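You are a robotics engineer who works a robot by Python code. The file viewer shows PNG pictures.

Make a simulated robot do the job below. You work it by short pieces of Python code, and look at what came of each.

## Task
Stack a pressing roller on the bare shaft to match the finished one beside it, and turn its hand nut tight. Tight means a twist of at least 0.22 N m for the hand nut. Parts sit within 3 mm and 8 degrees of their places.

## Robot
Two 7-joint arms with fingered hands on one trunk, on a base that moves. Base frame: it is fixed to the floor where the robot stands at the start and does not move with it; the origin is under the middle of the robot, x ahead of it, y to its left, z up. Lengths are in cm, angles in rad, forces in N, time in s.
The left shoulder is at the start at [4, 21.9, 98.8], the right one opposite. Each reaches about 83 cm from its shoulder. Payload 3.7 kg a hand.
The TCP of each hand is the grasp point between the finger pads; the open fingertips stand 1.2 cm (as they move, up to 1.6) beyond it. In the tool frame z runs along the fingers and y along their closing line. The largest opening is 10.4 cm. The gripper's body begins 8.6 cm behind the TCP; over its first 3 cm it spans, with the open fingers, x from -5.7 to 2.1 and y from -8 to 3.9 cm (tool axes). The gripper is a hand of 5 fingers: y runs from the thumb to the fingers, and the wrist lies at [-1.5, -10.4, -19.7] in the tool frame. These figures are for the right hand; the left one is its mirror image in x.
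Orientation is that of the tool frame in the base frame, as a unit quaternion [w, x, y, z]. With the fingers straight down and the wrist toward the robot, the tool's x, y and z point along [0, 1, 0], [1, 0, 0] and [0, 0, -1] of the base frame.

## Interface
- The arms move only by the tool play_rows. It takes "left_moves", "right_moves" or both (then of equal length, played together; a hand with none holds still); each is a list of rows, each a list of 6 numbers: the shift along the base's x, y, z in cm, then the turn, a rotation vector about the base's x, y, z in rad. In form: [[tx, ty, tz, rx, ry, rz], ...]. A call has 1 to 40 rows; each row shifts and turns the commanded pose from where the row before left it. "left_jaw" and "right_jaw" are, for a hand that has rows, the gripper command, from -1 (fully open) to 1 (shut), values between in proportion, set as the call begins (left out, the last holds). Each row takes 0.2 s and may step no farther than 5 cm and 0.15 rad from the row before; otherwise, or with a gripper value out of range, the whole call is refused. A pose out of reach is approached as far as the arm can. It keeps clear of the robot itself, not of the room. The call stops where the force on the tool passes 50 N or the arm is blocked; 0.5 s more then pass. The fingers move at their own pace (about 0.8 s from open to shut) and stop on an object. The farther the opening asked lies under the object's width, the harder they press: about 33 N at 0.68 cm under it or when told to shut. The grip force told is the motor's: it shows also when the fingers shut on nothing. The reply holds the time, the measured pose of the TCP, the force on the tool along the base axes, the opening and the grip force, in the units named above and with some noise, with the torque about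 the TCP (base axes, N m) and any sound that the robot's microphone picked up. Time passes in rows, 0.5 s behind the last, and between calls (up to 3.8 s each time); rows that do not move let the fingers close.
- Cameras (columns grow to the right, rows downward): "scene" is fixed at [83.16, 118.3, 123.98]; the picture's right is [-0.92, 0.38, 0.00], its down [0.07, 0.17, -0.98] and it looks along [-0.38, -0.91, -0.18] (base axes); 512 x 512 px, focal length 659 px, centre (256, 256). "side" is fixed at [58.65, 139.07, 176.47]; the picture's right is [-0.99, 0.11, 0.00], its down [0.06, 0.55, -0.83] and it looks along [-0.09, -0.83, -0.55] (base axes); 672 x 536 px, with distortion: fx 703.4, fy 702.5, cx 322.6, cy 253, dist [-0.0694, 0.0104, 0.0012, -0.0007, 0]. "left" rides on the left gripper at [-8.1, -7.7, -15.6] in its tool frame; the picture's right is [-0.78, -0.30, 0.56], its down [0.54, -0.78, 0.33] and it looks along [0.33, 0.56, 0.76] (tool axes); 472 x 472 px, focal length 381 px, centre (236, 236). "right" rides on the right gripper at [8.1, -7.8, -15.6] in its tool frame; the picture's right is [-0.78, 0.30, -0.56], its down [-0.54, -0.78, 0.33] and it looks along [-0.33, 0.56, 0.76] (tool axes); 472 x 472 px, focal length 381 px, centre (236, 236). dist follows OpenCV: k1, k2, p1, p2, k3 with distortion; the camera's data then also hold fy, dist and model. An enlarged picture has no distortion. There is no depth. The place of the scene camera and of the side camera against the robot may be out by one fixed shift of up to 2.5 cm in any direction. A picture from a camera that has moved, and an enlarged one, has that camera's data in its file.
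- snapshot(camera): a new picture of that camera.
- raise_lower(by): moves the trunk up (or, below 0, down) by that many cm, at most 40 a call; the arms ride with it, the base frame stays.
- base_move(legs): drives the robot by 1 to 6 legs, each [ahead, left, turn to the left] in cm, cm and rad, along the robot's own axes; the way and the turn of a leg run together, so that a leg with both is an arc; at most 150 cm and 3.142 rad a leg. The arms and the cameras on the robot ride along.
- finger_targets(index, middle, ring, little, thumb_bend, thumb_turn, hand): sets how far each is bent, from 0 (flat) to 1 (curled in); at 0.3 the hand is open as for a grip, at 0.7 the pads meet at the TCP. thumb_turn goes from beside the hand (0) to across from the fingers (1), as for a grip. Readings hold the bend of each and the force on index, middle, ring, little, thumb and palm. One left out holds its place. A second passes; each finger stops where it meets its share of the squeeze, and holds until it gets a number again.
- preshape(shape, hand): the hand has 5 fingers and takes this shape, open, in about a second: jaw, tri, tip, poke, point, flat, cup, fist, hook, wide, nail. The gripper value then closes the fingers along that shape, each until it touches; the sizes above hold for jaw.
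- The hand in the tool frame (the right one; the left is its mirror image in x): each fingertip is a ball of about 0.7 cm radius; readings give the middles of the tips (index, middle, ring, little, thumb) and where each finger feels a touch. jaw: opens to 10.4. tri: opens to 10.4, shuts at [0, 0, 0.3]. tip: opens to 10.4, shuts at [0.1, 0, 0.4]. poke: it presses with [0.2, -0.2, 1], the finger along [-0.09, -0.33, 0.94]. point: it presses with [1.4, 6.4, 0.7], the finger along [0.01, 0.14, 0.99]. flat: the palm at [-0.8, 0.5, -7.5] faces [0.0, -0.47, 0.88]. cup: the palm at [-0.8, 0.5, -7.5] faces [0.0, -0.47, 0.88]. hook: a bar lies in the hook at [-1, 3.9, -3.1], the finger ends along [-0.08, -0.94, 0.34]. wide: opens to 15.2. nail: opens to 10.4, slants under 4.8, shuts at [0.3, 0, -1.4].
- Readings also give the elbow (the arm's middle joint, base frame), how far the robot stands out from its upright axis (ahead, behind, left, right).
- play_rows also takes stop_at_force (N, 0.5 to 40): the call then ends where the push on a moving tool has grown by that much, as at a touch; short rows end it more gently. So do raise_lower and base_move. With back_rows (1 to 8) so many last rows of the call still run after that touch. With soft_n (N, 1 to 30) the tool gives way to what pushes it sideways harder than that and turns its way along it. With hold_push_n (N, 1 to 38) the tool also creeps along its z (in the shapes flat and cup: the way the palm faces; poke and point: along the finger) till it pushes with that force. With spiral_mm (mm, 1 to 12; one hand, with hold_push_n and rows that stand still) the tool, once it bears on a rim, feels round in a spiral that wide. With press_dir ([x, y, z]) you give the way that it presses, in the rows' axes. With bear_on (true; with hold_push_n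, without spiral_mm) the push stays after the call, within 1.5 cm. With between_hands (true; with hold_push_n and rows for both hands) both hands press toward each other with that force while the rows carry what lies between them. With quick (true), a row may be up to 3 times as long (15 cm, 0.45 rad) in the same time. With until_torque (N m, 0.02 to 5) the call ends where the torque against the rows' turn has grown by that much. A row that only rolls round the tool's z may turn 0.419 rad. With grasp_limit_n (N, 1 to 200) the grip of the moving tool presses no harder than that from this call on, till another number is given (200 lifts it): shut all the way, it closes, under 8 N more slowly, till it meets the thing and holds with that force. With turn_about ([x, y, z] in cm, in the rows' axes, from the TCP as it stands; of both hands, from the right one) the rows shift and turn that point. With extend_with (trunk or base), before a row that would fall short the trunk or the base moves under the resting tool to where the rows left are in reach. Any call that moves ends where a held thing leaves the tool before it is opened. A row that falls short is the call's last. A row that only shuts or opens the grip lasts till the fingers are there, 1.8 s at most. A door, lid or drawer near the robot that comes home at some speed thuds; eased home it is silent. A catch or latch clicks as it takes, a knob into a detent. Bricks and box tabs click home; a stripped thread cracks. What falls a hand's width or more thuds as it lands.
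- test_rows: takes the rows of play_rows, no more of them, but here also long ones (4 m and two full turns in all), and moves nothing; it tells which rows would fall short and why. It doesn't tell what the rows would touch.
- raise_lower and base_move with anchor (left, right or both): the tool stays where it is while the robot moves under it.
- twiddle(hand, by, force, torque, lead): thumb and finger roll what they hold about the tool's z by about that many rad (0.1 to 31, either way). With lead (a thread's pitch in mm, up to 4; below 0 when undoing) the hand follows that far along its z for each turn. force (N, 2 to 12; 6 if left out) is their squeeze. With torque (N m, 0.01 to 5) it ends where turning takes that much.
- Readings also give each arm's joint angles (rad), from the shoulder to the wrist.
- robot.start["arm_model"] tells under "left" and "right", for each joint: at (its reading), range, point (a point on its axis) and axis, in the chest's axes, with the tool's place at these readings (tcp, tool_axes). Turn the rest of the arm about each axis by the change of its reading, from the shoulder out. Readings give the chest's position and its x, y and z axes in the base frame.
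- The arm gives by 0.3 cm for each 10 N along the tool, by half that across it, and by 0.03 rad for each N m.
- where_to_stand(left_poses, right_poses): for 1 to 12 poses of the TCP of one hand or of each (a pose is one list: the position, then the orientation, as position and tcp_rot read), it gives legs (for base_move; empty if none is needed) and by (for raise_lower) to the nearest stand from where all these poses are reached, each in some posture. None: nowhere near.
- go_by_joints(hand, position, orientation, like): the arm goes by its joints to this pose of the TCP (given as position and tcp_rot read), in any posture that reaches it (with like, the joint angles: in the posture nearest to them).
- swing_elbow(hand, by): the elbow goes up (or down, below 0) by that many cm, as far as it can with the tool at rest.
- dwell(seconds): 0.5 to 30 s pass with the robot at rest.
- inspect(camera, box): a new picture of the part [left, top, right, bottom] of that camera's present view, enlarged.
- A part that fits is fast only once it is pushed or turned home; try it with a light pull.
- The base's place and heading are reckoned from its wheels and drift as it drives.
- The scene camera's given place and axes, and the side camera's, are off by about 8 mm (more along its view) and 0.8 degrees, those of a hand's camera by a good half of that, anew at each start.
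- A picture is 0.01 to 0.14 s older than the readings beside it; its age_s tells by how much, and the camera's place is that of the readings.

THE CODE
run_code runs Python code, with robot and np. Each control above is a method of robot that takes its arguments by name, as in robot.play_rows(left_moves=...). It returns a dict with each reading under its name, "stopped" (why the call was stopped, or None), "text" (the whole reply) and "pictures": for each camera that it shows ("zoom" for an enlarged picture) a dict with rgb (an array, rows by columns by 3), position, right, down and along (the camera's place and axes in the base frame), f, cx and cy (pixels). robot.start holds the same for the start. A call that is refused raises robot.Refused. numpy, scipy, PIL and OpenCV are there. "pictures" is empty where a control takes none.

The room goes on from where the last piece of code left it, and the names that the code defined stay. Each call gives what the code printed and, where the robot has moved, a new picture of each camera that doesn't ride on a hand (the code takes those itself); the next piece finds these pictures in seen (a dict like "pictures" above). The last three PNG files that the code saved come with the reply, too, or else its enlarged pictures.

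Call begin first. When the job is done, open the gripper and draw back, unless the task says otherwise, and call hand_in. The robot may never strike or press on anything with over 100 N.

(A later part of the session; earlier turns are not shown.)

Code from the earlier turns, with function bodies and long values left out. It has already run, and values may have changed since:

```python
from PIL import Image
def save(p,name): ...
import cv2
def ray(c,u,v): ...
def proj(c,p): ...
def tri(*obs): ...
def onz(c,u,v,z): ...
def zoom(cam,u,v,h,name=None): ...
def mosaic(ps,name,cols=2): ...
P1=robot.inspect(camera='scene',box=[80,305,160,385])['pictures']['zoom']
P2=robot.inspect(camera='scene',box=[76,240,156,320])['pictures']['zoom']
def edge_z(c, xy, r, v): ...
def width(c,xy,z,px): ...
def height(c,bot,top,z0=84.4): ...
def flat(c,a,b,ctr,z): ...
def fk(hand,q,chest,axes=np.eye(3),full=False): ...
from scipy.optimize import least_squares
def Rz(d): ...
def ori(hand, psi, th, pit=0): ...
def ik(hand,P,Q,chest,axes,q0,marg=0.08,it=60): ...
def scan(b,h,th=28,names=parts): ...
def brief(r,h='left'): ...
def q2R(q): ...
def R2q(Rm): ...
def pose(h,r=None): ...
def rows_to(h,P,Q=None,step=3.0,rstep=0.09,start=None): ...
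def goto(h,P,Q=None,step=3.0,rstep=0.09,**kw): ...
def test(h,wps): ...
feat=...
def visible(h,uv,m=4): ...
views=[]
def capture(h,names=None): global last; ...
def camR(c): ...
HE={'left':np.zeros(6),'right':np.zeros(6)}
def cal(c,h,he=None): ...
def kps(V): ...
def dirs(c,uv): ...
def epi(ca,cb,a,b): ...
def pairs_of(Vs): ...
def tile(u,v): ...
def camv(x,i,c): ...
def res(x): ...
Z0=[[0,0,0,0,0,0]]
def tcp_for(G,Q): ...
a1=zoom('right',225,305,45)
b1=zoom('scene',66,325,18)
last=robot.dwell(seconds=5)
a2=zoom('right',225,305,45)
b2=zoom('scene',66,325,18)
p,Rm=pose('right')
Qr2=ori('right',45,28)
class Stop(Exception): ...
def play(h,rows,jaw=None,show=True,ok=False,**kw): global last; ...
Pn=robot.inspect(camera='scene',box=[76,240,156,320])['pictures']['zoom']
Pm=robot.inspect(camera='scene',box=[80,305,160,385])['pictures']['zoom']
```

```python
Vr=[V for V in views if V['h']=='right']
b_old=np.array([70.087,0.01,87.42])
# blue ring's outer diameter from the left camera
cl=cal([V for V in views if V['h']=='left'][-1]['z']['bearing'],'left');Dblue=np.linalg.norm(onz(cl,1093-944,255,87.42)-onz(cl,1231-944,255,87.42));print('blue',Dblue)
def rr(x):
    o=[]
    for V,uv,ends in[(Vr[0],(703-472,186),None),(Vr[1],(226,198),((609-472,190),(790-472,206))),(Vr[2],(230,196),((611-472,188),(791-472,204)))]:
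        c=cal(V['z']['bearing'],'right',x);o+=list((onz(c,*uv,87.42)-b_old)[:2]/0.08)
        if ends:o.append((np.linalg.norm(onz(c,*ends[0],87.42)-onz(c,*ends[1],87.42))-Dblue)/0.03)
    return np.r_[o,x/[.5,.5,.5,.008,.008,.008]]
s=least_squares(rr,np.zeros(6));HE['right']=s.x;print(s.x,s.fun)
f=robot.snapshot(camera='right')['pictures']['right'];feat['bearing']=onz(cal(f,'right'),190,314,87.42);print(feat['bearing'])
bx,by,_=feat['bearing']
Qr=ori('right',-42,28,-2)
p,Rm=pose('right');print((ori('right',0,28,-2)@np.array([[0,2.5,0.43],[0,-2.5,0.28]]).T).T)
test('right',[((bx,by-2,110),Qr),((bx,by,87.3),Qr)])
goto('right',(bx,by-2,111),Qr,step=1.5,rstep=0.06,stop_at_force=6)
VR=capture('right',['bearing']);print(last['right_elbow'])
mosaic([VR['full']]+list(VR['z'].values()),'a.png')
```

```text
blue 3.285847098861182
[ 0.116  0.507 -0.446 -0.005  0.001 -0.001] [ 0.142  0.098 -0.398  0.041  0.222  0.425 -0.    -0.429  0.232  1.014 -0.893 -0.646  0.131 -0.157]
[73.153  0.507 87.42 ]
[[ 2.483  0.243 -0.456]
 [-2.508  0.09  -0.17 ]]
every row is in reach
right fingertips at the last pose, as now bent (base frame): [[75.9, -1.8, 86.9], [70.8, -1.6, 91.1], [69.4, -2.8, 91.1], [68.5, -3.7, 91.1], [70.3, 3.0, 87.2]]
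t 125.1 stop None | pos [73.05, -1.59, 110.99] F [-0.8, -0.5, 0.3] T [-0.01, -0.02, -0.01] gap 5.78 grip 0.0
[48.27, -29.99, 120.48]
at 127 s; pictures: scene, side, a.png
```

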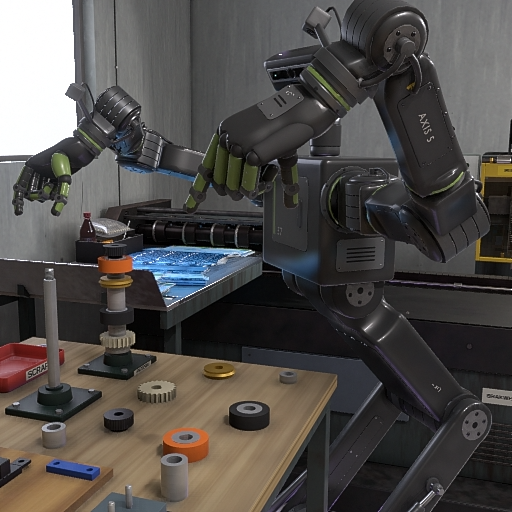

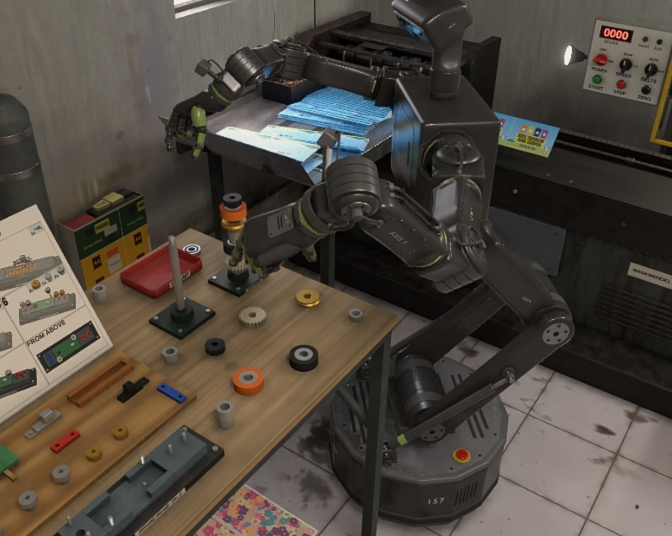

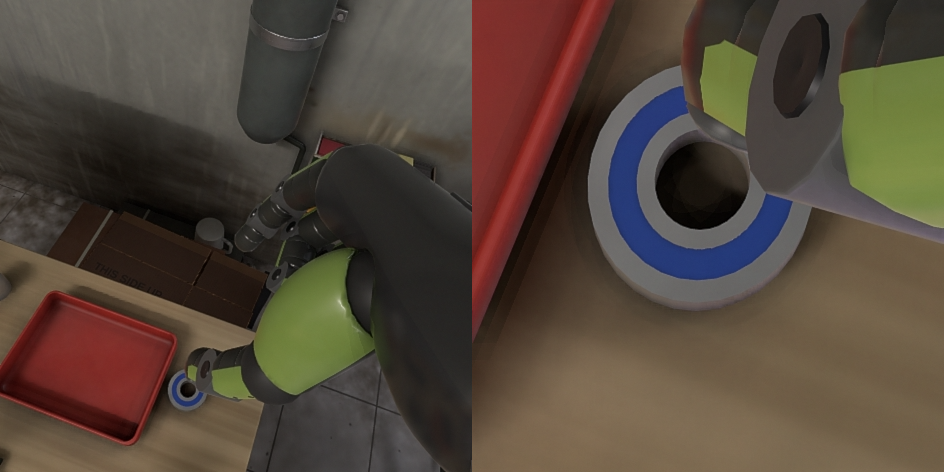

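```python
print(onz(cal(VR['z']['bearing'],'right'),228,184,87.42))
Qr=ori('right',-42,28,1.8)
goto('right',tcp_for((bx,by,107),Qr),Qr,step=1.0,stop_at_force=4)
goto('right',tcp_for((bx,by,91),Qr),Qr,step=0.5,stop_at_force=4);print(last['right_elbow'])
VR=capture('right',['bearing'])
mosaic([VR['full']]+list(VR['z'].values())+[zoom('scene',100,280,80),zoom('side',215,200,80)],'a.png')
```

```text
[73.177  0.499 87.42 ]
t 131.5 stop None | pos [73.02, 0.44, 107.26] F [-0.3, 0.6, -0.1] T [0.0, 0.03, 0.03] gap 5.78 grip 0.1
t 138.7 stop None | pos [72.98, 0.34, 91.32] F [-0.2, 0.2, -0.4] T [0.0, 0.0, 0.0] gap 5.78 grip 0.0
[49.85, -28.45, 111.02]
at 142 s; pictures: scene, side, a.png
```

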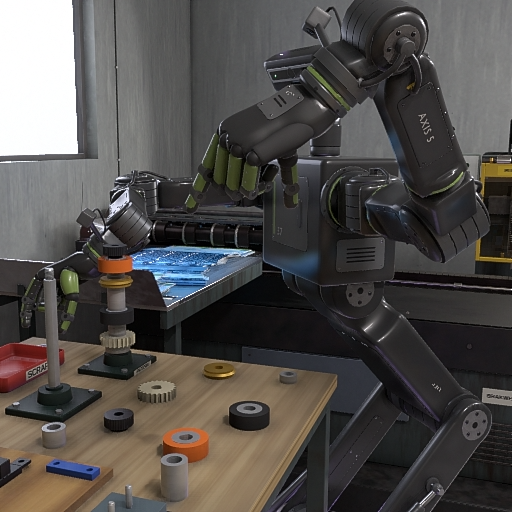

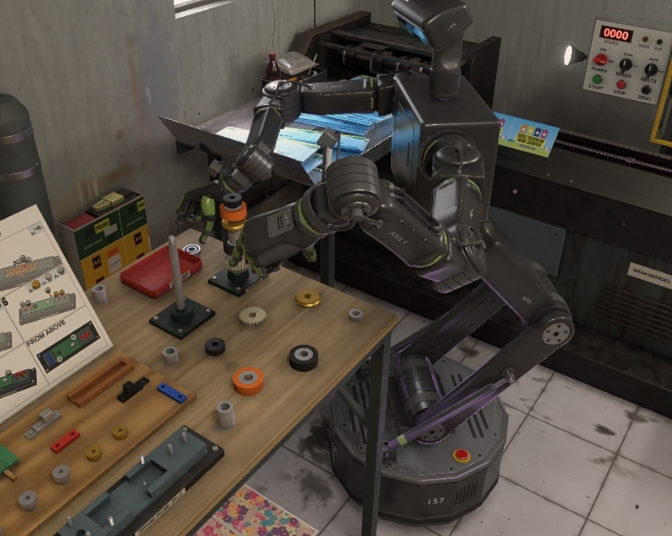

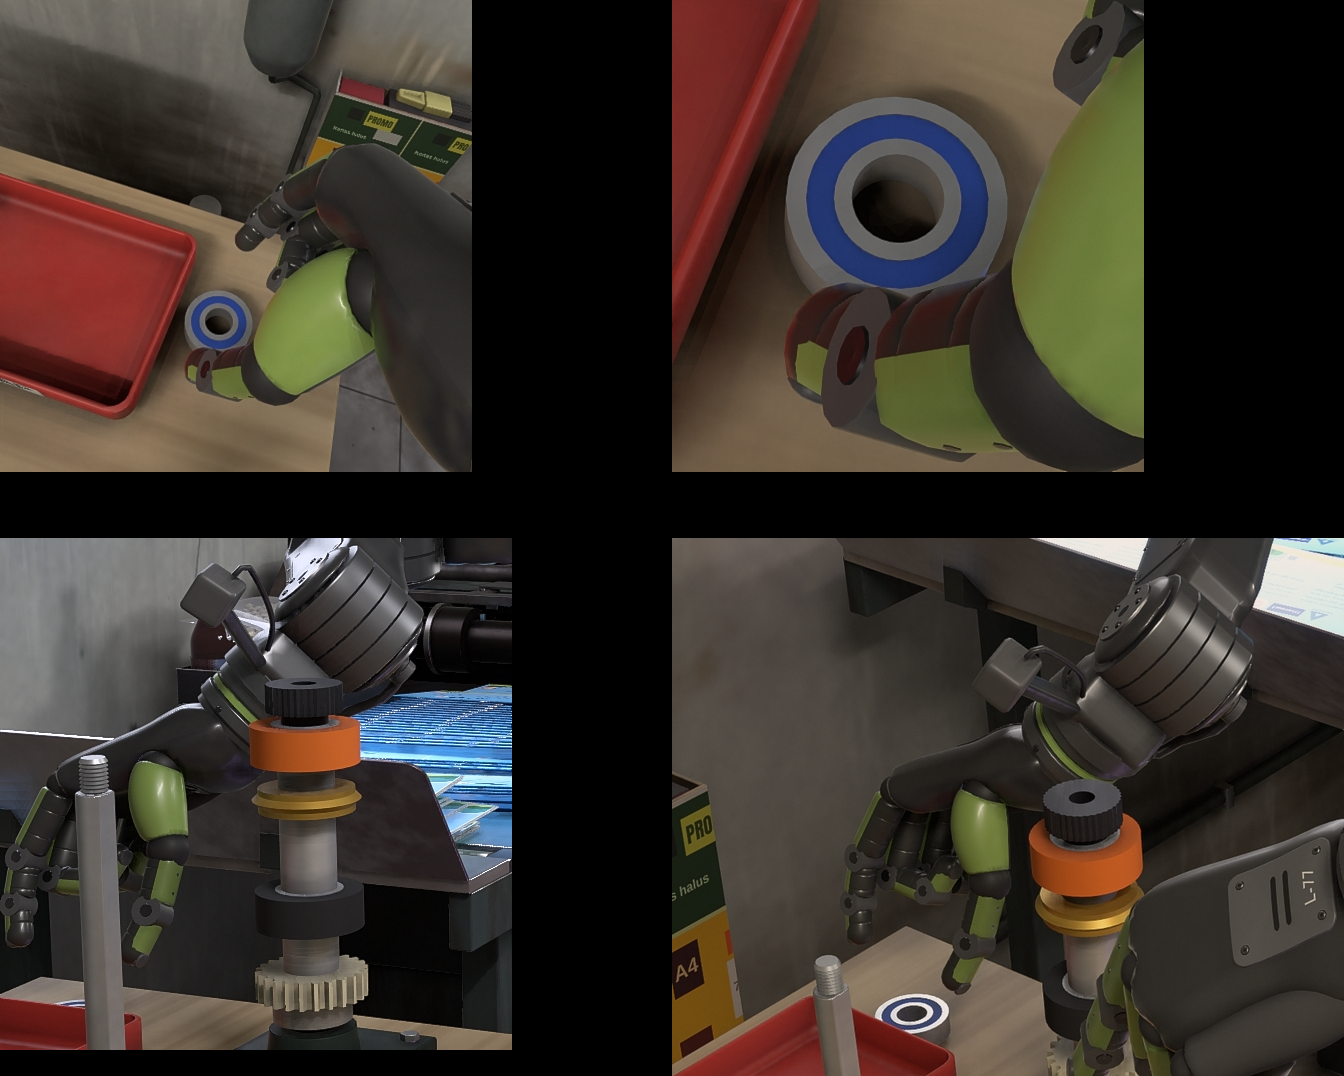

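```python
def tips(h):
    p,Rm=pose(h);return (np.array(last[h+'_fingertips'])@Rm.T+p)[[0,4]]
def fing(h):print('  fingers',last[h+'_finger forces'],'tips',last[h+'_fingertips'][0],last[h+'_fingertips'][4],'z',tips(h)[:,2],'touch',last.get(h+'_touch'))
b=onz(cal(VR['z']['bearing'],'right'),897-672,198,87.42);print(b);bx,by=b[:2]
goto('right',tcp_for((bx,by,87.6),Qr),Qr,step=0.4,stop_at_force=2.5);fing('right')
play('right',[[0,0,-0.1,0,0,0]]*12,stop_at_force=2,ok=True);fing('right')
play('right',Z0*6,jaw=1,grasp_limit_n=8,hold_push_n=2.5,press_dir=[0,0,-1]);fing('right')
a1=zoom('right',225,305,55)
play('right',[[0,0,0.15,0,0,0]]*8);fing('right')
a2=zoom('right',225,305,55)
mosaic([a1,a2,zoom('side',192,243,22)],'a.png',cols=3)
```

```text
[73.127  0.603 87.42 ]
t 145.9 stop None | pos [72.97, 0.41, 87.97] F [-0.5, -0.8, -0.1] T [-0.02, 0.0, -0.03] gap 5.78 grip 0.1
  fingers [0.0, 0.0, 0.0, 0.0, 0.0, 0.0] tips [0.01, 3.59, 0.42] [-0.06, -3.73, 0.26] z [87.728 87.584] touch None
t 148.3 stop stopped in row 8 (right hand): the force on the tool changed by as much as was asked; the commanded pose now lies on the row's line, as far along as the tool got | pos [73.12, 0.43, 87.39] F [-0.2, 1.0, 0.8] T [0.0, 0.02, 0.02] gap 5.74 grip 0.0
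  fingers [0.0, 0.1, 0.0, 0.0, 0.2, 0.1] tips [0.01, 3.59, 0.42] [-0.06, -3.73, 0.26] z [87.142 87.01 ] touch None
t 151.8 stop None | pos [72.98, 0.43, 87.42] F [0.2, 0.6, 2.0] T [0.06, 0.07, -0.02] gap 3.34 grip 7.8
  fingers [8.0, 0.0, 0.0, 0.0, 10.6, 0.1] tips [0.15, 2.01, 0.37] [0.11, -2.74, 0.3] z [87.23  87.119] touch [[0.06, 1.69, 0.42], None, None, None, [-0.1, -2.38, 0.54]]
t 154.7 stop None | pos [73.11, 0.37, 88.29] F [0.1, -0.6, -1.5] T [-0.03, -0.03, -0.01] gap 3.27 grip 8.3
  fingers [8.0, 0.1, 0.1, 0.0, 8.0, 0.1] tips [0.15, 2.01, 0.37] [-0.02, -2.73, 0.26] z [88.1   87.963] touch [[0.09, 1.75, 0.4], None, None, None, [0.0, -2.17, 0.32]]
at 156 s; pictures: scene, side
```

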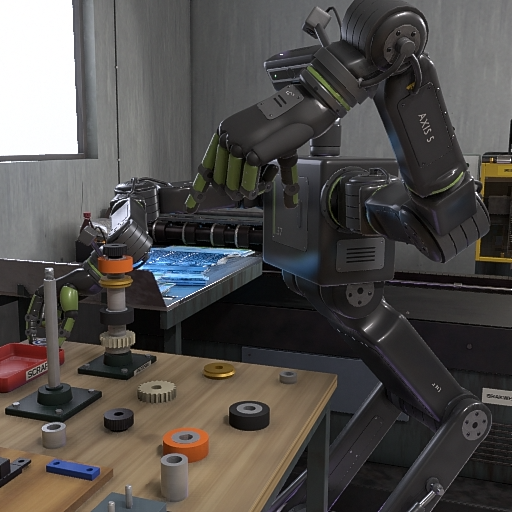

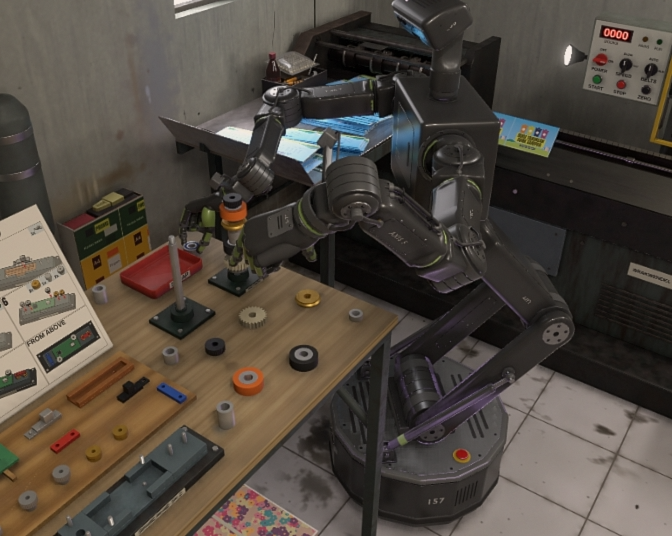

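```python
import itertools
_n=itertools.count(100)
def show(ps,cols=2):mosaic(ps,'p%d.png'%next(_n),cols)
show([a1,a2,zoom('side',192,243,22),zoom('scene',55,338,24)])
```

```text
at 158 s; pictures: p100.png
```

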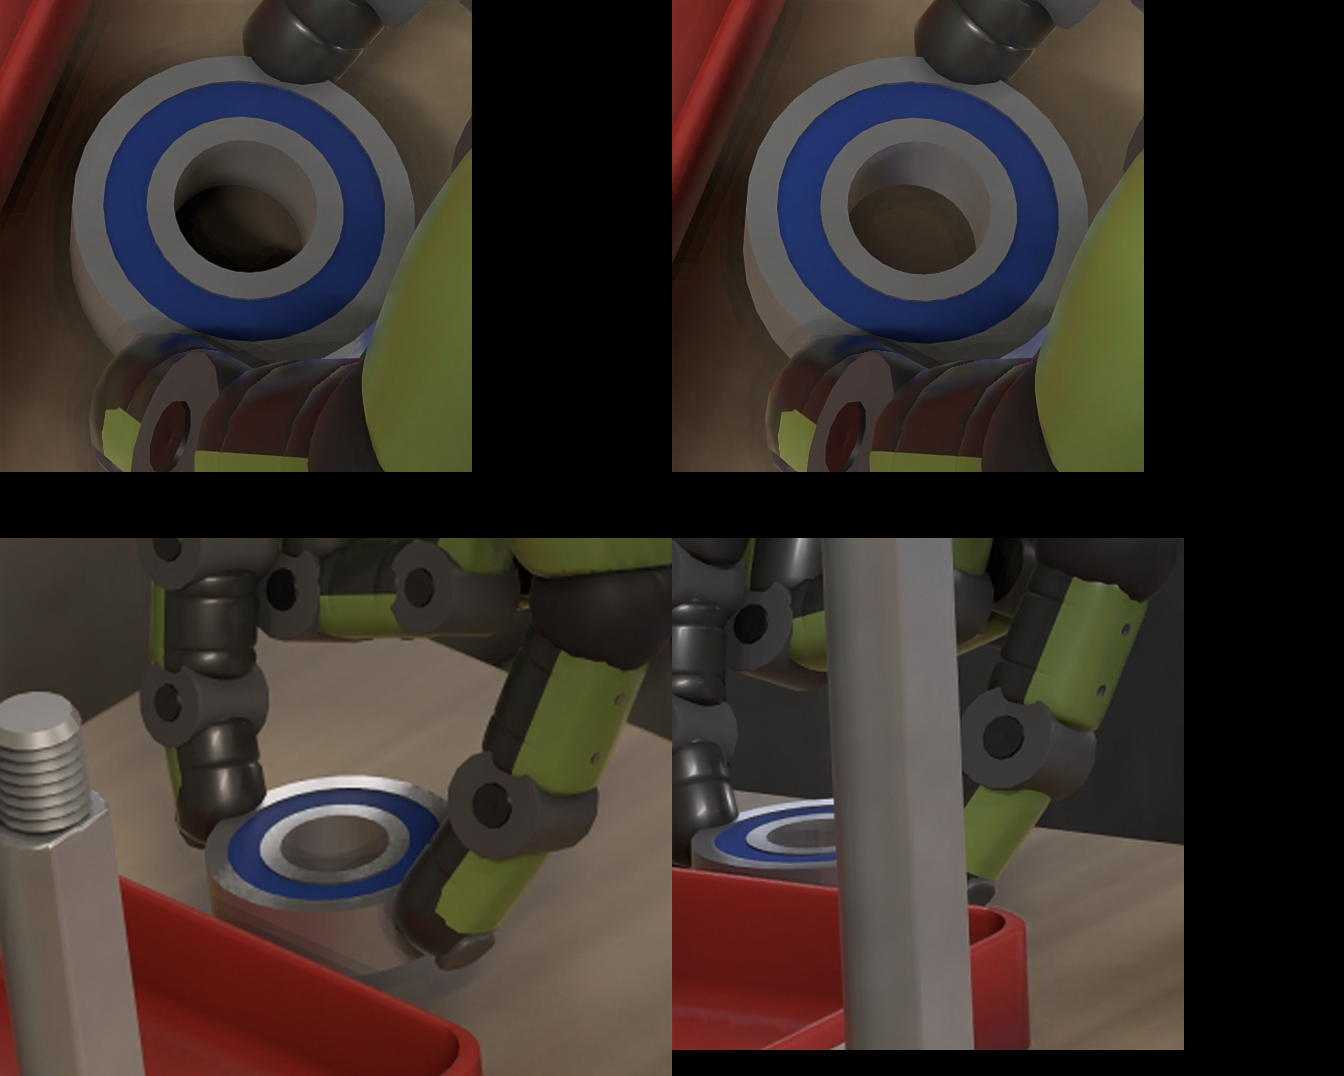

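```python
def blue(c):
    im=np.asarray(c['rgb']).astype(int);m=((im[...,2]-im[...,0]>25)&(im[...,2]-im[...,1]>20)).astype(np.uint8)
    m=cv2.morphologyEx(m,cv2.MORPH_OPEN,np.ones((3,3)))
    cs,hi=cv2.findContours(m,cv2.RETR_CCOMP,cv2.CHAIN_APPROX_NONE)
    inner=[c_ for c_,h_ in zip(cs,hi[0]) if h_[3]>=0];c_=max(inner,key=cv2.contourArea)
    return np.round(np.r_[cv2.fitEllipse(c_)[0],cv2.fitEllipse(c_)[1],cv2.fitEllipse(c_)[2]],1)
print(blue(a1),blue(a2))
ims=[]
for st,n in[(0.3,8),(0.6,4),(1.0,3)]:
    play('right',[[0,0,st,0,0,0]]*n+[[0,0,0,0,0,0]]+[[0,0,-st,0,0,0]]*n);fing('right')
    a=zoom('right',225,305,55);ims.append(a);print(st,blue(a))
    if abs(blue(a)[2:4].mean()-blue(a2)[2:4].mean())>2:break
show(ims,3)
```

```text
[244.8 208.1 182.5 199.2 106.1] [246.3 209.6 183.1 198.7 107.3]
t 164.1 stop None | pos [73.15, 0.34, 88.3] F [-0.7, 0.1, -0.1] T [0.01, 0.0, 0.02] gap 3.33 grip 8.5
  fingers [7.9, 0.0, 0.0, 0.0, 8.0, 0.1] tips [0.15, 2.01, 0.37] [0.0, -2.75, 0.27] z [88.11  87.973] touch [[0.13, 1.66, 0.45], None, None, None, [-0.07, -2.19, 0.31]]
0.3 [243.9 207.8 182.5 199.1 107.6]
t 167.1 stop None | pos [73.12, 0.38, 88.29] F [0.9, 0.4, -0.6] T [-0.03, 0.01, 0.0] gap 3.33 grip 7.9
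  fingers [8.0, 0.0, 0.1, 0.1, 8.0, 0.1] tips [0.15, 2.01, 0.37] [0.0, -2.75, 0.27] z [88.1   87.963] touch [[0.02, 1.6, 0.4], None, None, None, [0.0, -2.19, 0.35]]
0.6 [243.8 207.8 182.5 199.2 107.5]
t 169.9 stop None | pos [72.9, 0.23, 88.35] F [0.0, -0.6, -0.7] T [0.05, 0.0, 0.0] gap 3.24 grip 7.9
  fingers [8.0, 0.0, 0.0, 0.1, 8.0, 0.0] tips [0.15, 2.01, 0.37] [0.05, -2.72, 0.36] z [88.16  87.968] touch [[0.05, 1.72, 0.38], None, None, None, [0.02, -2.2, 0.33]]
1.0 [246.6 209.8 183.6 198.8 107.4]
at 171 s; pictures: scene, side, p101.png
```

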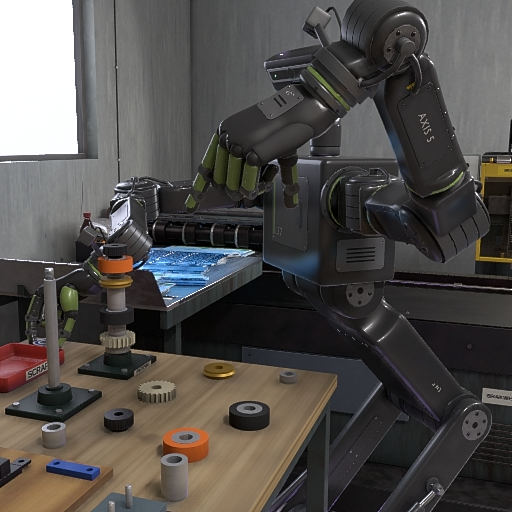

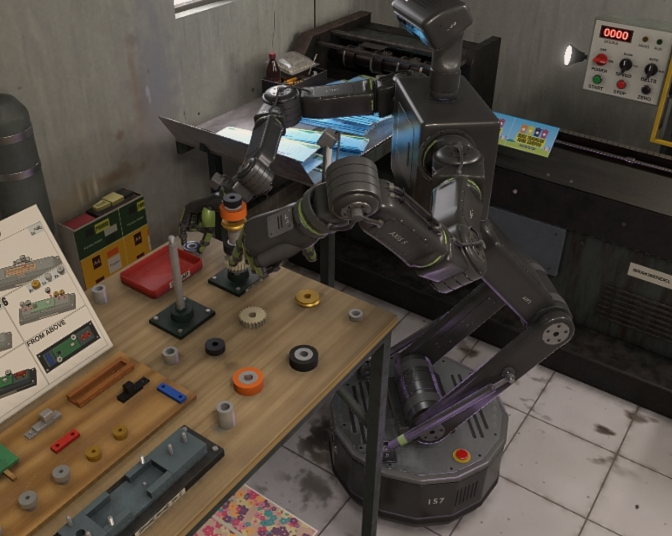

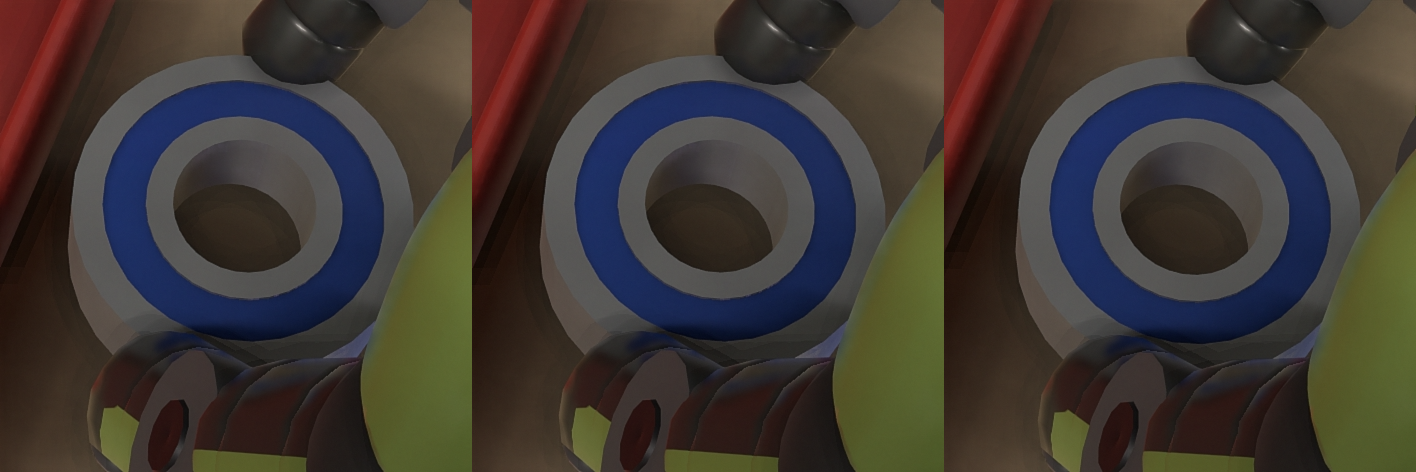

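```python
def smooth(rows):
    # ease in and out: split the first and last rows
    if len(rows)<3:
        return [[x/3 for x in r_] for r_ in rows for _ in range(3)]
    r_=np.array(rows[0]);L_=lambda k:list(map(float,r_*k))
    return [L_(.15),L_(.3),L_(.55)]+rows[2:]+[L_(.55),L_(.3),L_(.15)]
def glide(h,P,Q=None,step=0.5,rstep=0.025,**kw):
    return play(h,smooth(rows_to(h,P,Q,step,rstep)),**kw)
W=[((72.3,-0.2,89.8),-42),((66,0.2,89.8),-42),((53,12.2,89.8),-42),((48.5,19,90.5),-5),((50,29.8,90),40)]
test('right',[(tcp_for(g,ori('right',ps,28,1.8)),ori('right',ps,28,1.8)) for g,ps in W])
ref=blue(zoom('right',225,305,55))
for g,ps in W[:2]:
    Q=ori('right',ps,28,1.8);glide('right',tcp_for(g,Q),Q,stop_at_force=4);bb=blue(zoom('right',225,305,55));print(bb,last['right_elbow'])
    if abs(bb-ref)[:4].max()>7:raise Stop('moved in hand')
show([robot.snapshot(camera='right')['pictures']['right'],zoom('scene',120,280,80),zoom('side',235,200,80)],3)
```

```text
every row is in reach
right fingertips at the last pose, as now bent (base frame): [[51.7, 31.4, 90.2], [52.2, 26.8, 95.1], [53.1, 25.3, 95.0], [53.8, 24.3, 94.8], [48.0, 28.3, 90.1]]
t 175.5 stop None | pos [72.36, 0.04, 90.15] F [0.5, 0.3, -1.5] T [-0.03, 0.0, -0.04] gap 3.23 grip 7.8
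[244.2 208.6 183.  198.9 107.6] [49.66, -29.05, 110.7]
t 180.1 stop None | pos [65.77, -0.18, 90.21] F [-0.3, 0.2, -1.0] T [0.0, 0.0, 0.01] gap 3.07 grip 8.0
[247.6 205.6 181.2 199.3 108.3] [49.8, -29.89, 110.46]
at 182 s; pictures: scene, side
```

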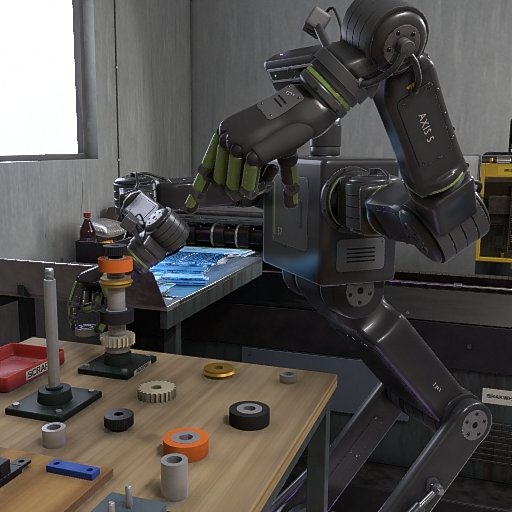

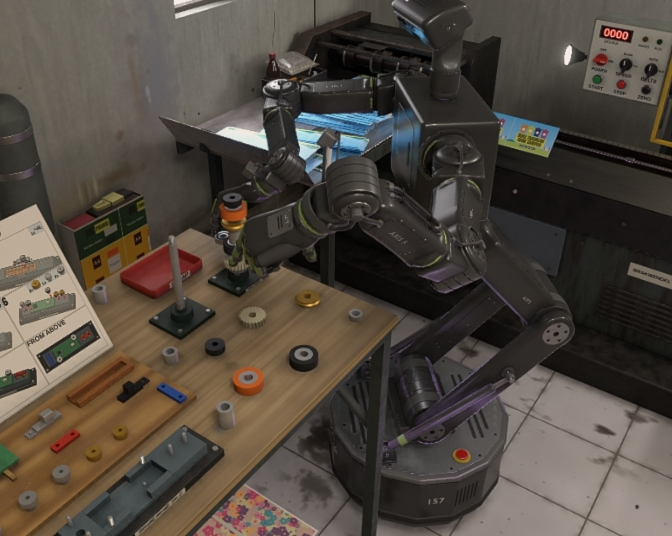

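```python
def show(ps,cols=2):
    n='p%d.png'%next(_n);mosaic(ps,n,cols);im=Image.open(n)
    if max(im.size)>1900:im.thumbnail((1900,1900));im.save(n)
fing('right');print(last['right_bend'])
show([robot.snapshot(camera='right')['pictures']['right'],zoom('right',225,305,55),zoom('scene',95,325,30)],3)
```

```text
fingers [7.7, 0.0, 0.1, 0.1, 7.6, 0.0] tips [-0.08, 2.22, 0.39] [0.14, -2.67, 0.3] z [89.886 89.94 ] touch [[0.02, 1.8, 0.33], None, None, None, [-0.06, -2.1, 0.27]]
[0.57, 1.0, 1.0, 1.0, 0.56, 1.0]
at 185 s; pictures: p103.png
```

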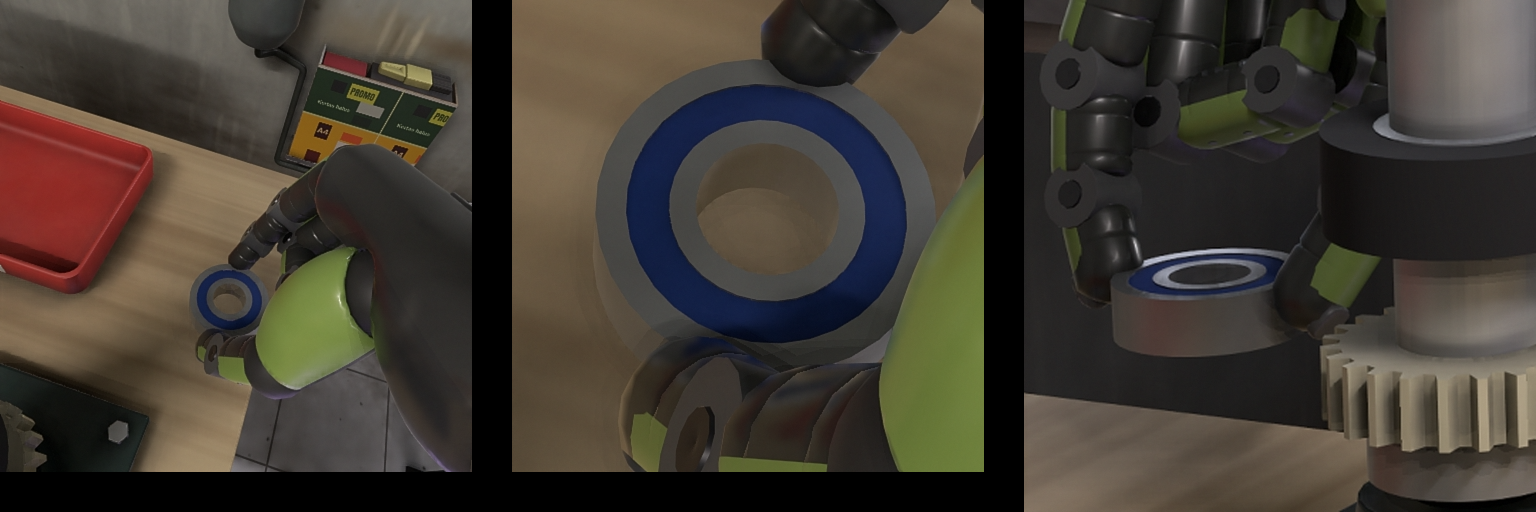

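```python
Q=ori('right',-42,28,1.8)
glide('right',tcp_for((68.3,0.8,87.6),Q),Q,step=0.35,stop_at_force=4);fing('right')
ims=[]
for k in range(3):
    a=zoom('right',225,305,55);ims.append(a);print(blue(a))
    last=robot.dwell(seconds=4);brief(last,'right');fing('right')
show(ims,3)
```

```text
t 190.4 stop None | pos [68.23, 0.73, 87.76] F [0.6, -0.5, -0.6] T [0.02, -0.04, 0.01] gap 3.18 grip 8.4
  fingers [7.5, 0.0, 0.0, 0.0, 7.4, 0.1] tips [-0.15, 2.12, 0.44] [-0.04, -2.66, 0.34] z [87.352 87.377] touch [[-0.04, 1.73, 0.36], None, None, None, [-0.07, -2.26, 0.36]]
[251.3 210.6 181.7 199.2 107.2]
t 195.2 stop None | pos [68.23, 0.73, 87.76] F [-0.1, -0.6, -1.1] T [-0.03, -0.02, -0.01] gap 3.18 grip 8.4
  fingers [7.6, 0.1, 0.1, 0.1, 7.5, 0.1] tips [-0.15, 2.12, 0.44] [-0.04, -2.66, 0.34] z [87.352 87.377] touch [[0.06, 1.73, 0.35], None, None, None, [-0.06, -2.23, 0.27]]
[251.3 210.6 181.5 199.1 107. ]
t 200.0 stop None | pos [68.23, 0.73, 87.76] F [0.2, -0.2, -0.8] T [0.01, 0.01, 0.0] gap 3.18 grip 7.9
  fingers [7.5, 0.1, 0.1, 0.0, 7.5, 0.0] tips [-0.15, 2.12, 0.44] [-0.04, -2.66, 0.34] z [87.352 87.377] touch [[0.04, 1.63, 0.4], None, None, None, [-0.09, -2.11, 0.32]]
[251.3 210.6 181.6 199.1 107. ]
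t 204.8 stop None | pos [68.23, 0.73, 87.76] F [-0.2, 0.1, -0.5] T [-0.02, -0.02, 0.0] gap 3.29 grip 7.9
  fingers [8.9, 0.0, 0.0, 0.0, 8.9, 0.1] tips [0.04, 2.08, 0.4] [0.11, -2.78, 0.26] z [87.475 87.515] touch [[-0.05, 1.58, 0.42], None, None, None, [-0.01, -2.28, 0.31]]
at 205 s; pictures: scene, side, p104.png
```

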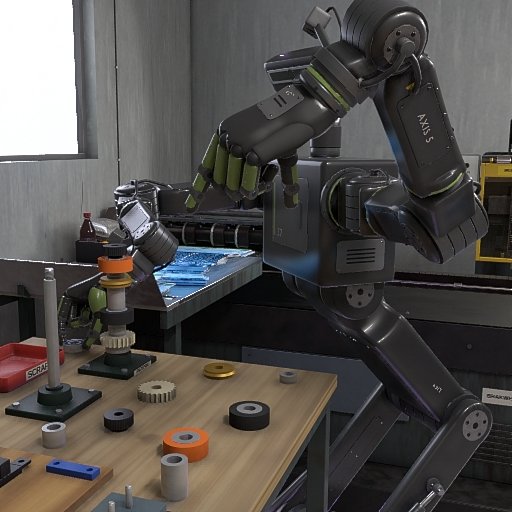

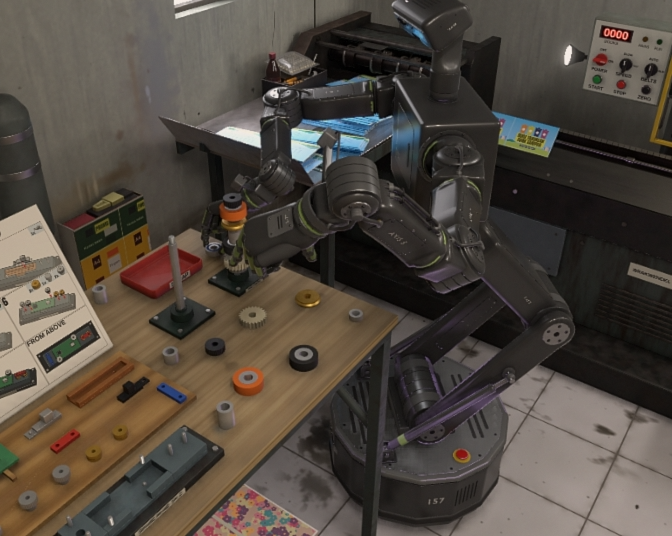

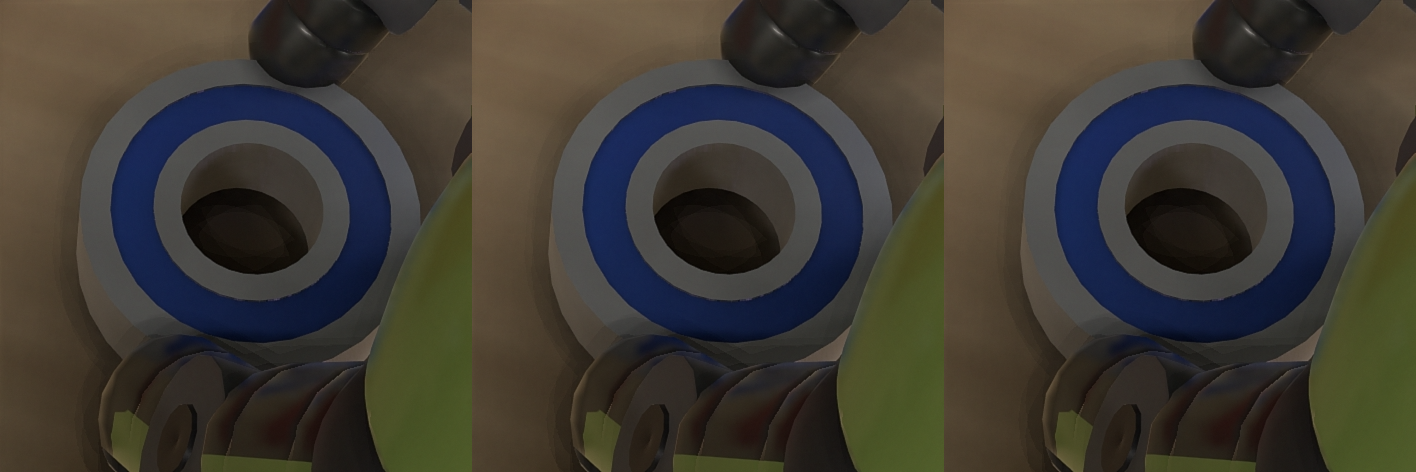

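```python
ref=blue(zoom('right',225,305,55));print(ref)
def chk():
    bb=blue(zoom('right',225,305,55));print('   ',bb,last['right_elbow'])
    if abs(bb-ref)[:2].max()>14 or abs(bb-ref)[2:4].max()>6:raise Stop('moved in hand')
for g,ps in [((66,0.4,89.6),-42),((62.5,3.5,89.6),-42),((59,6.7,89.6),-42)]:
    Q=ori('right',ps,28,1.8);glide('right',tcp_for(g,Q),Q,step=0.4,stop_at_force=3);chk()
show([robot.snapshot(camera='right')['pictures']['right'],zoom('scene',140,280,80),zoom('side',255,200,80)],3)
```

```text
[247.9 215.7 184.3 200.  107.9]
t 210.5 stop None | pos [65.86, 0.21, 89.98] F [-0.3, -0.5, -1.2] T [-0.01, 0.02, 0.03] gap 3.29 grip 8.2
    [294.3 321.9   4.4   5.2  29. ] [49.69, -29.56, 110.17]
Traceback (most recent call last):
  File "code35", line 7, in <module>
    Q=ori('right',ps,28,1.8);glide('right',tcp_for(g,Q),Q,step=0.4,stop_at_force=3);chk()
                                                                                    ~~~^^
  File "code35", line 5, in chk
    if abs(bb-ref)[:2].max()>14 or abs(bb-ref)[2:4].max()>6:raise Stop('moved in hand')
                                                            ^^^^^^^^^^^^^^^^^^^^^^^^^^^
Stop: moved in hand
at 211 s; pictures: scene, side, 229_zoom.png, 231_zoom.png
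```

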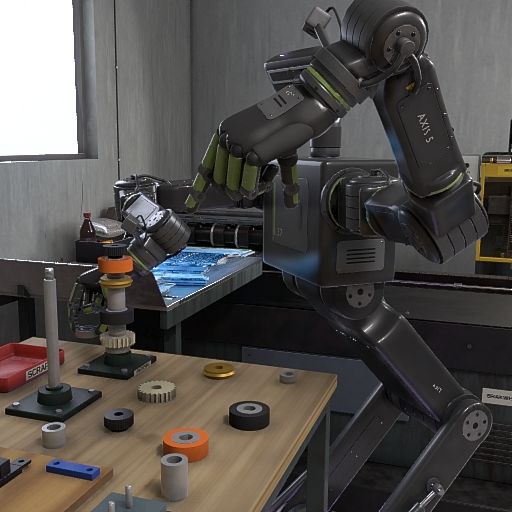

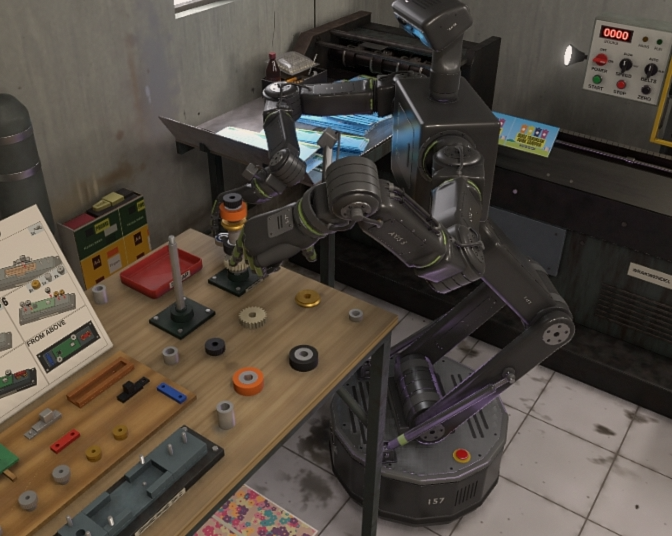

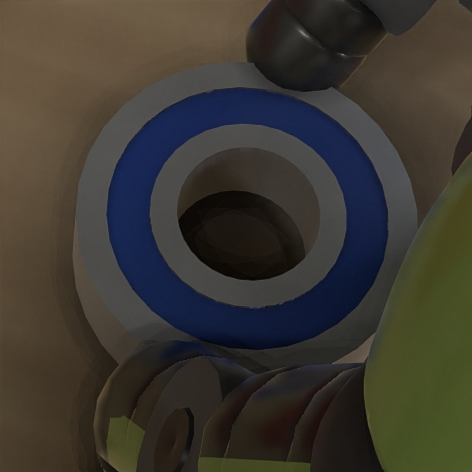

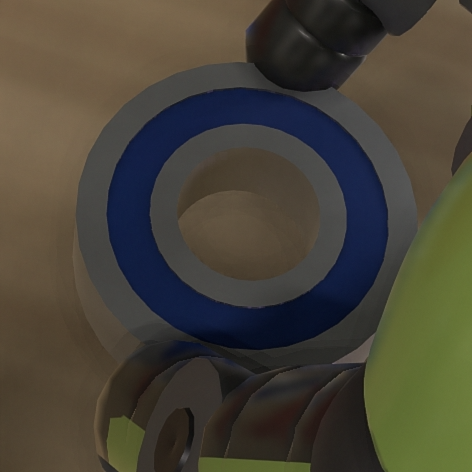

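```python
def blue(c):
    im=cv2.GaussianBlur(np.asarray(c['rgb']).astype(np.float32),(0,0),0.8);m=((im[...,2]>1.45*im[...,0]+3)&(im[...,2]>1.3*im[...,1]+2)).astype(np.uint8)
    cs,hi=cv2.findContours(m,cv2.RETR_CCOMP,cv2.CHAIN_APPROX_NONE)
    inner=[c_ for c_,h_ in zip(cs,hi[0]) if h_[3]>=0];c_=max(inner,key=cv2.contourArea);e=cv2.fitEllipse(c_)
    return np.round(np.r_[e[0],e[1],e[2]],1)
ref=blue(zoom('right',225,305,55));print(ref)
for g,ps in [((62.5,3.5,89.6),-42),((59,6.7,89.6),-42),((53,12.2,89.6),-42)]:
    Q=ori('right',ps,28,1.8);glide('right',tcp_for(g,Q),Q,step=0.4,stop_at_force=3);chk()
show([robot.snapshot(camera='right')['pictures']['right'],zoom('scene',160,300,80),zoom('side',275,220,80)],3)
```

```text
[245.3 214.2 183.3 199.7 107.9]
t 217.5 stop None | pos [62.45, 3.46, 89.93] F [-0.8, -0.6, -0.8] T [0.01, -0.02, 0.01] gap 3.24 grip 8.3
    [248.  216.4 184.  199.3 106.6] [50.04, -26.0, 110.79]
t 221.9 stop None | pos [58.81, 6.44, 89.93] F [1.0, 1.3, -0.5] T [-0.02, 0.02, 0.04] gap 3.24 grip 7.7
    [245.7 215.3 183.5 199.4 107. ] [49.85, -22.67, 110.83]
t 227.9 stop None | pos [52.96, 12.29, 89.92] F [-0.5, 0.7, -1.1] T [-0.02, 0.01, 0.01] gap 3.03 grip 7.8
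    [244.3 208.3 180.6 198.7 106.6] [48.08, -15.39, 109.9]
at 230 s; pictures: scene, side, p105.png
```

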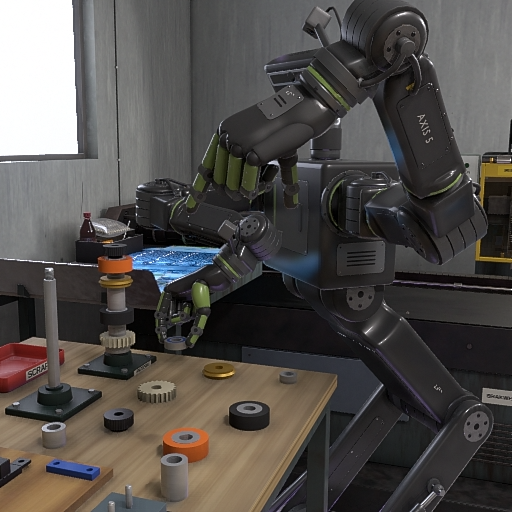

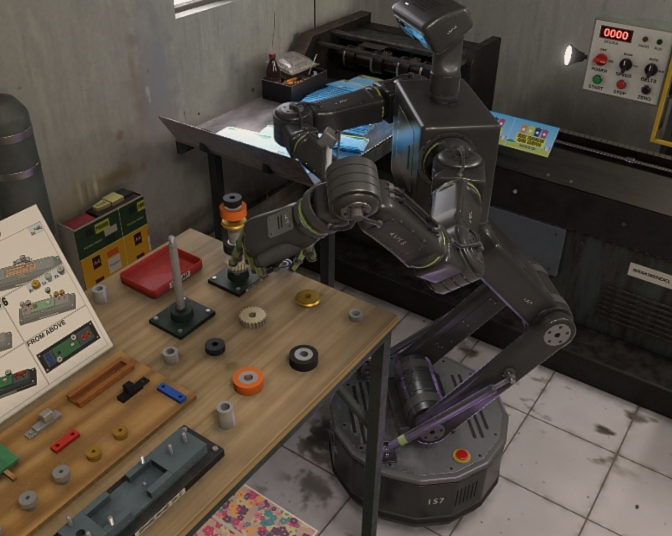

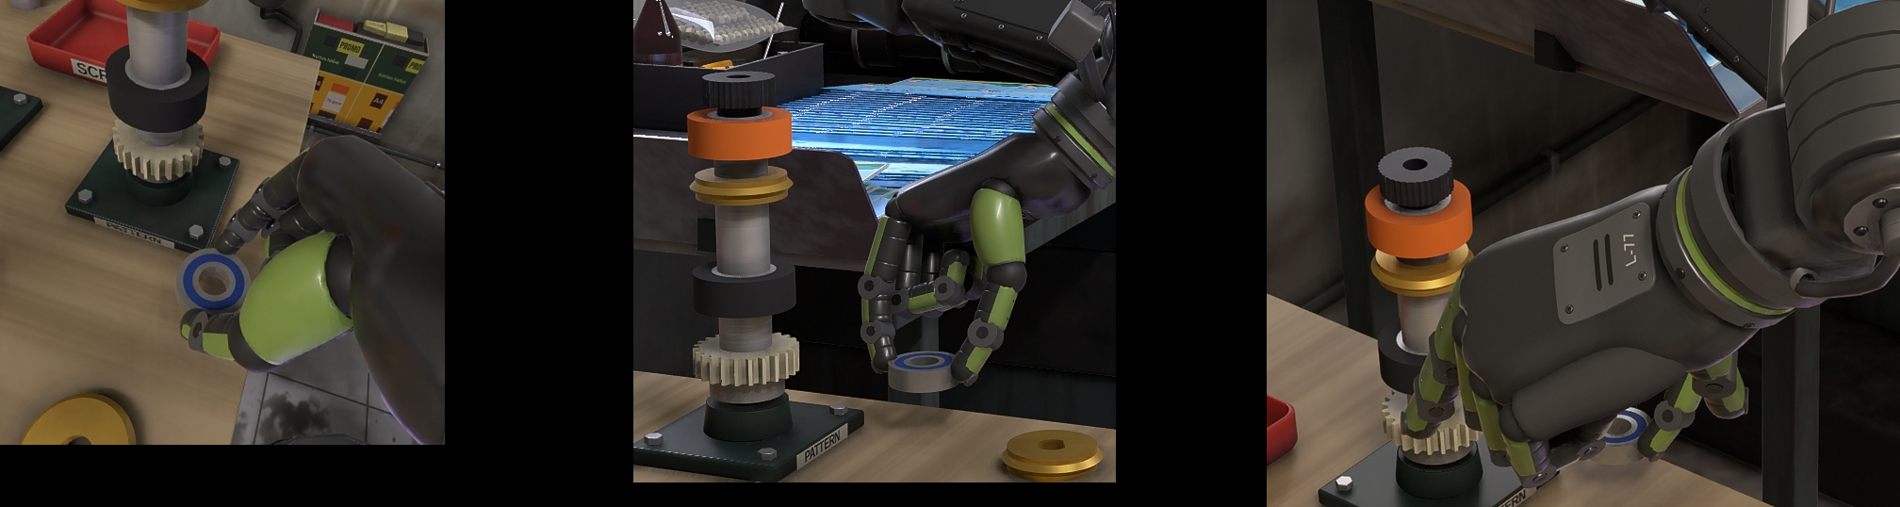

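```python
for g,ps in [((49.5,16.5,90),-22),((48,21,90),0),((48.5,26,90),20),((50,29.9,89.5),38)]:
    Q=ori('right',ps,28,1.8);glide('right',tcp_for(g,Q),Q,step=0.4,rstep=0.025,stop_at_force=3);chk()
show([robot.snapshot(camera='right')['pictures']['right'],zoom('scene',200,330,80),zoom('side',290,260,80)],3)
```

```text
t 236.3 stop None | pos [49.48, 16.34, 90.39] F [0.2, 0.0, -0.2] T [0.0, 0.03, -0.03] gap 3.08 grip 7.8
    [248.9 212.3 181.3 198.7 106.5] [48.08, -15.39, 109.9]
t 241.4 stop None | pos [47.88, 20.79, 90.19] F [0.0, -0.3, 0.0] T [0.02, -0.03, -0.01] gap 3.09 grip 8.2
    [246.  211.5 180.7 198.9 106.7] [48.57, -16.78, 107.49]
t 246.0 stop None | pos [48.62, 25.66, 90.41] F [1.2, 0.3, 0.1] T [0.0, 0.03, 0.02] gap 3.08 grip 8.0
    [248.8 212.7 181.4 198.8 106.3] [48.01, -16.85, 108.23]
t 250.6 stop None | pos [50.14, 30.06, 89.71] F [0.0, -0.6, -2.3] T [-0.04, 0.01, 0.03] gap 3.31 grip 8.2
    [245.7 213.2 183.1 199.7 107.7] [47.43, -14.89, 107.4]
at 253 s; pictures: scene, side, p106.png
```

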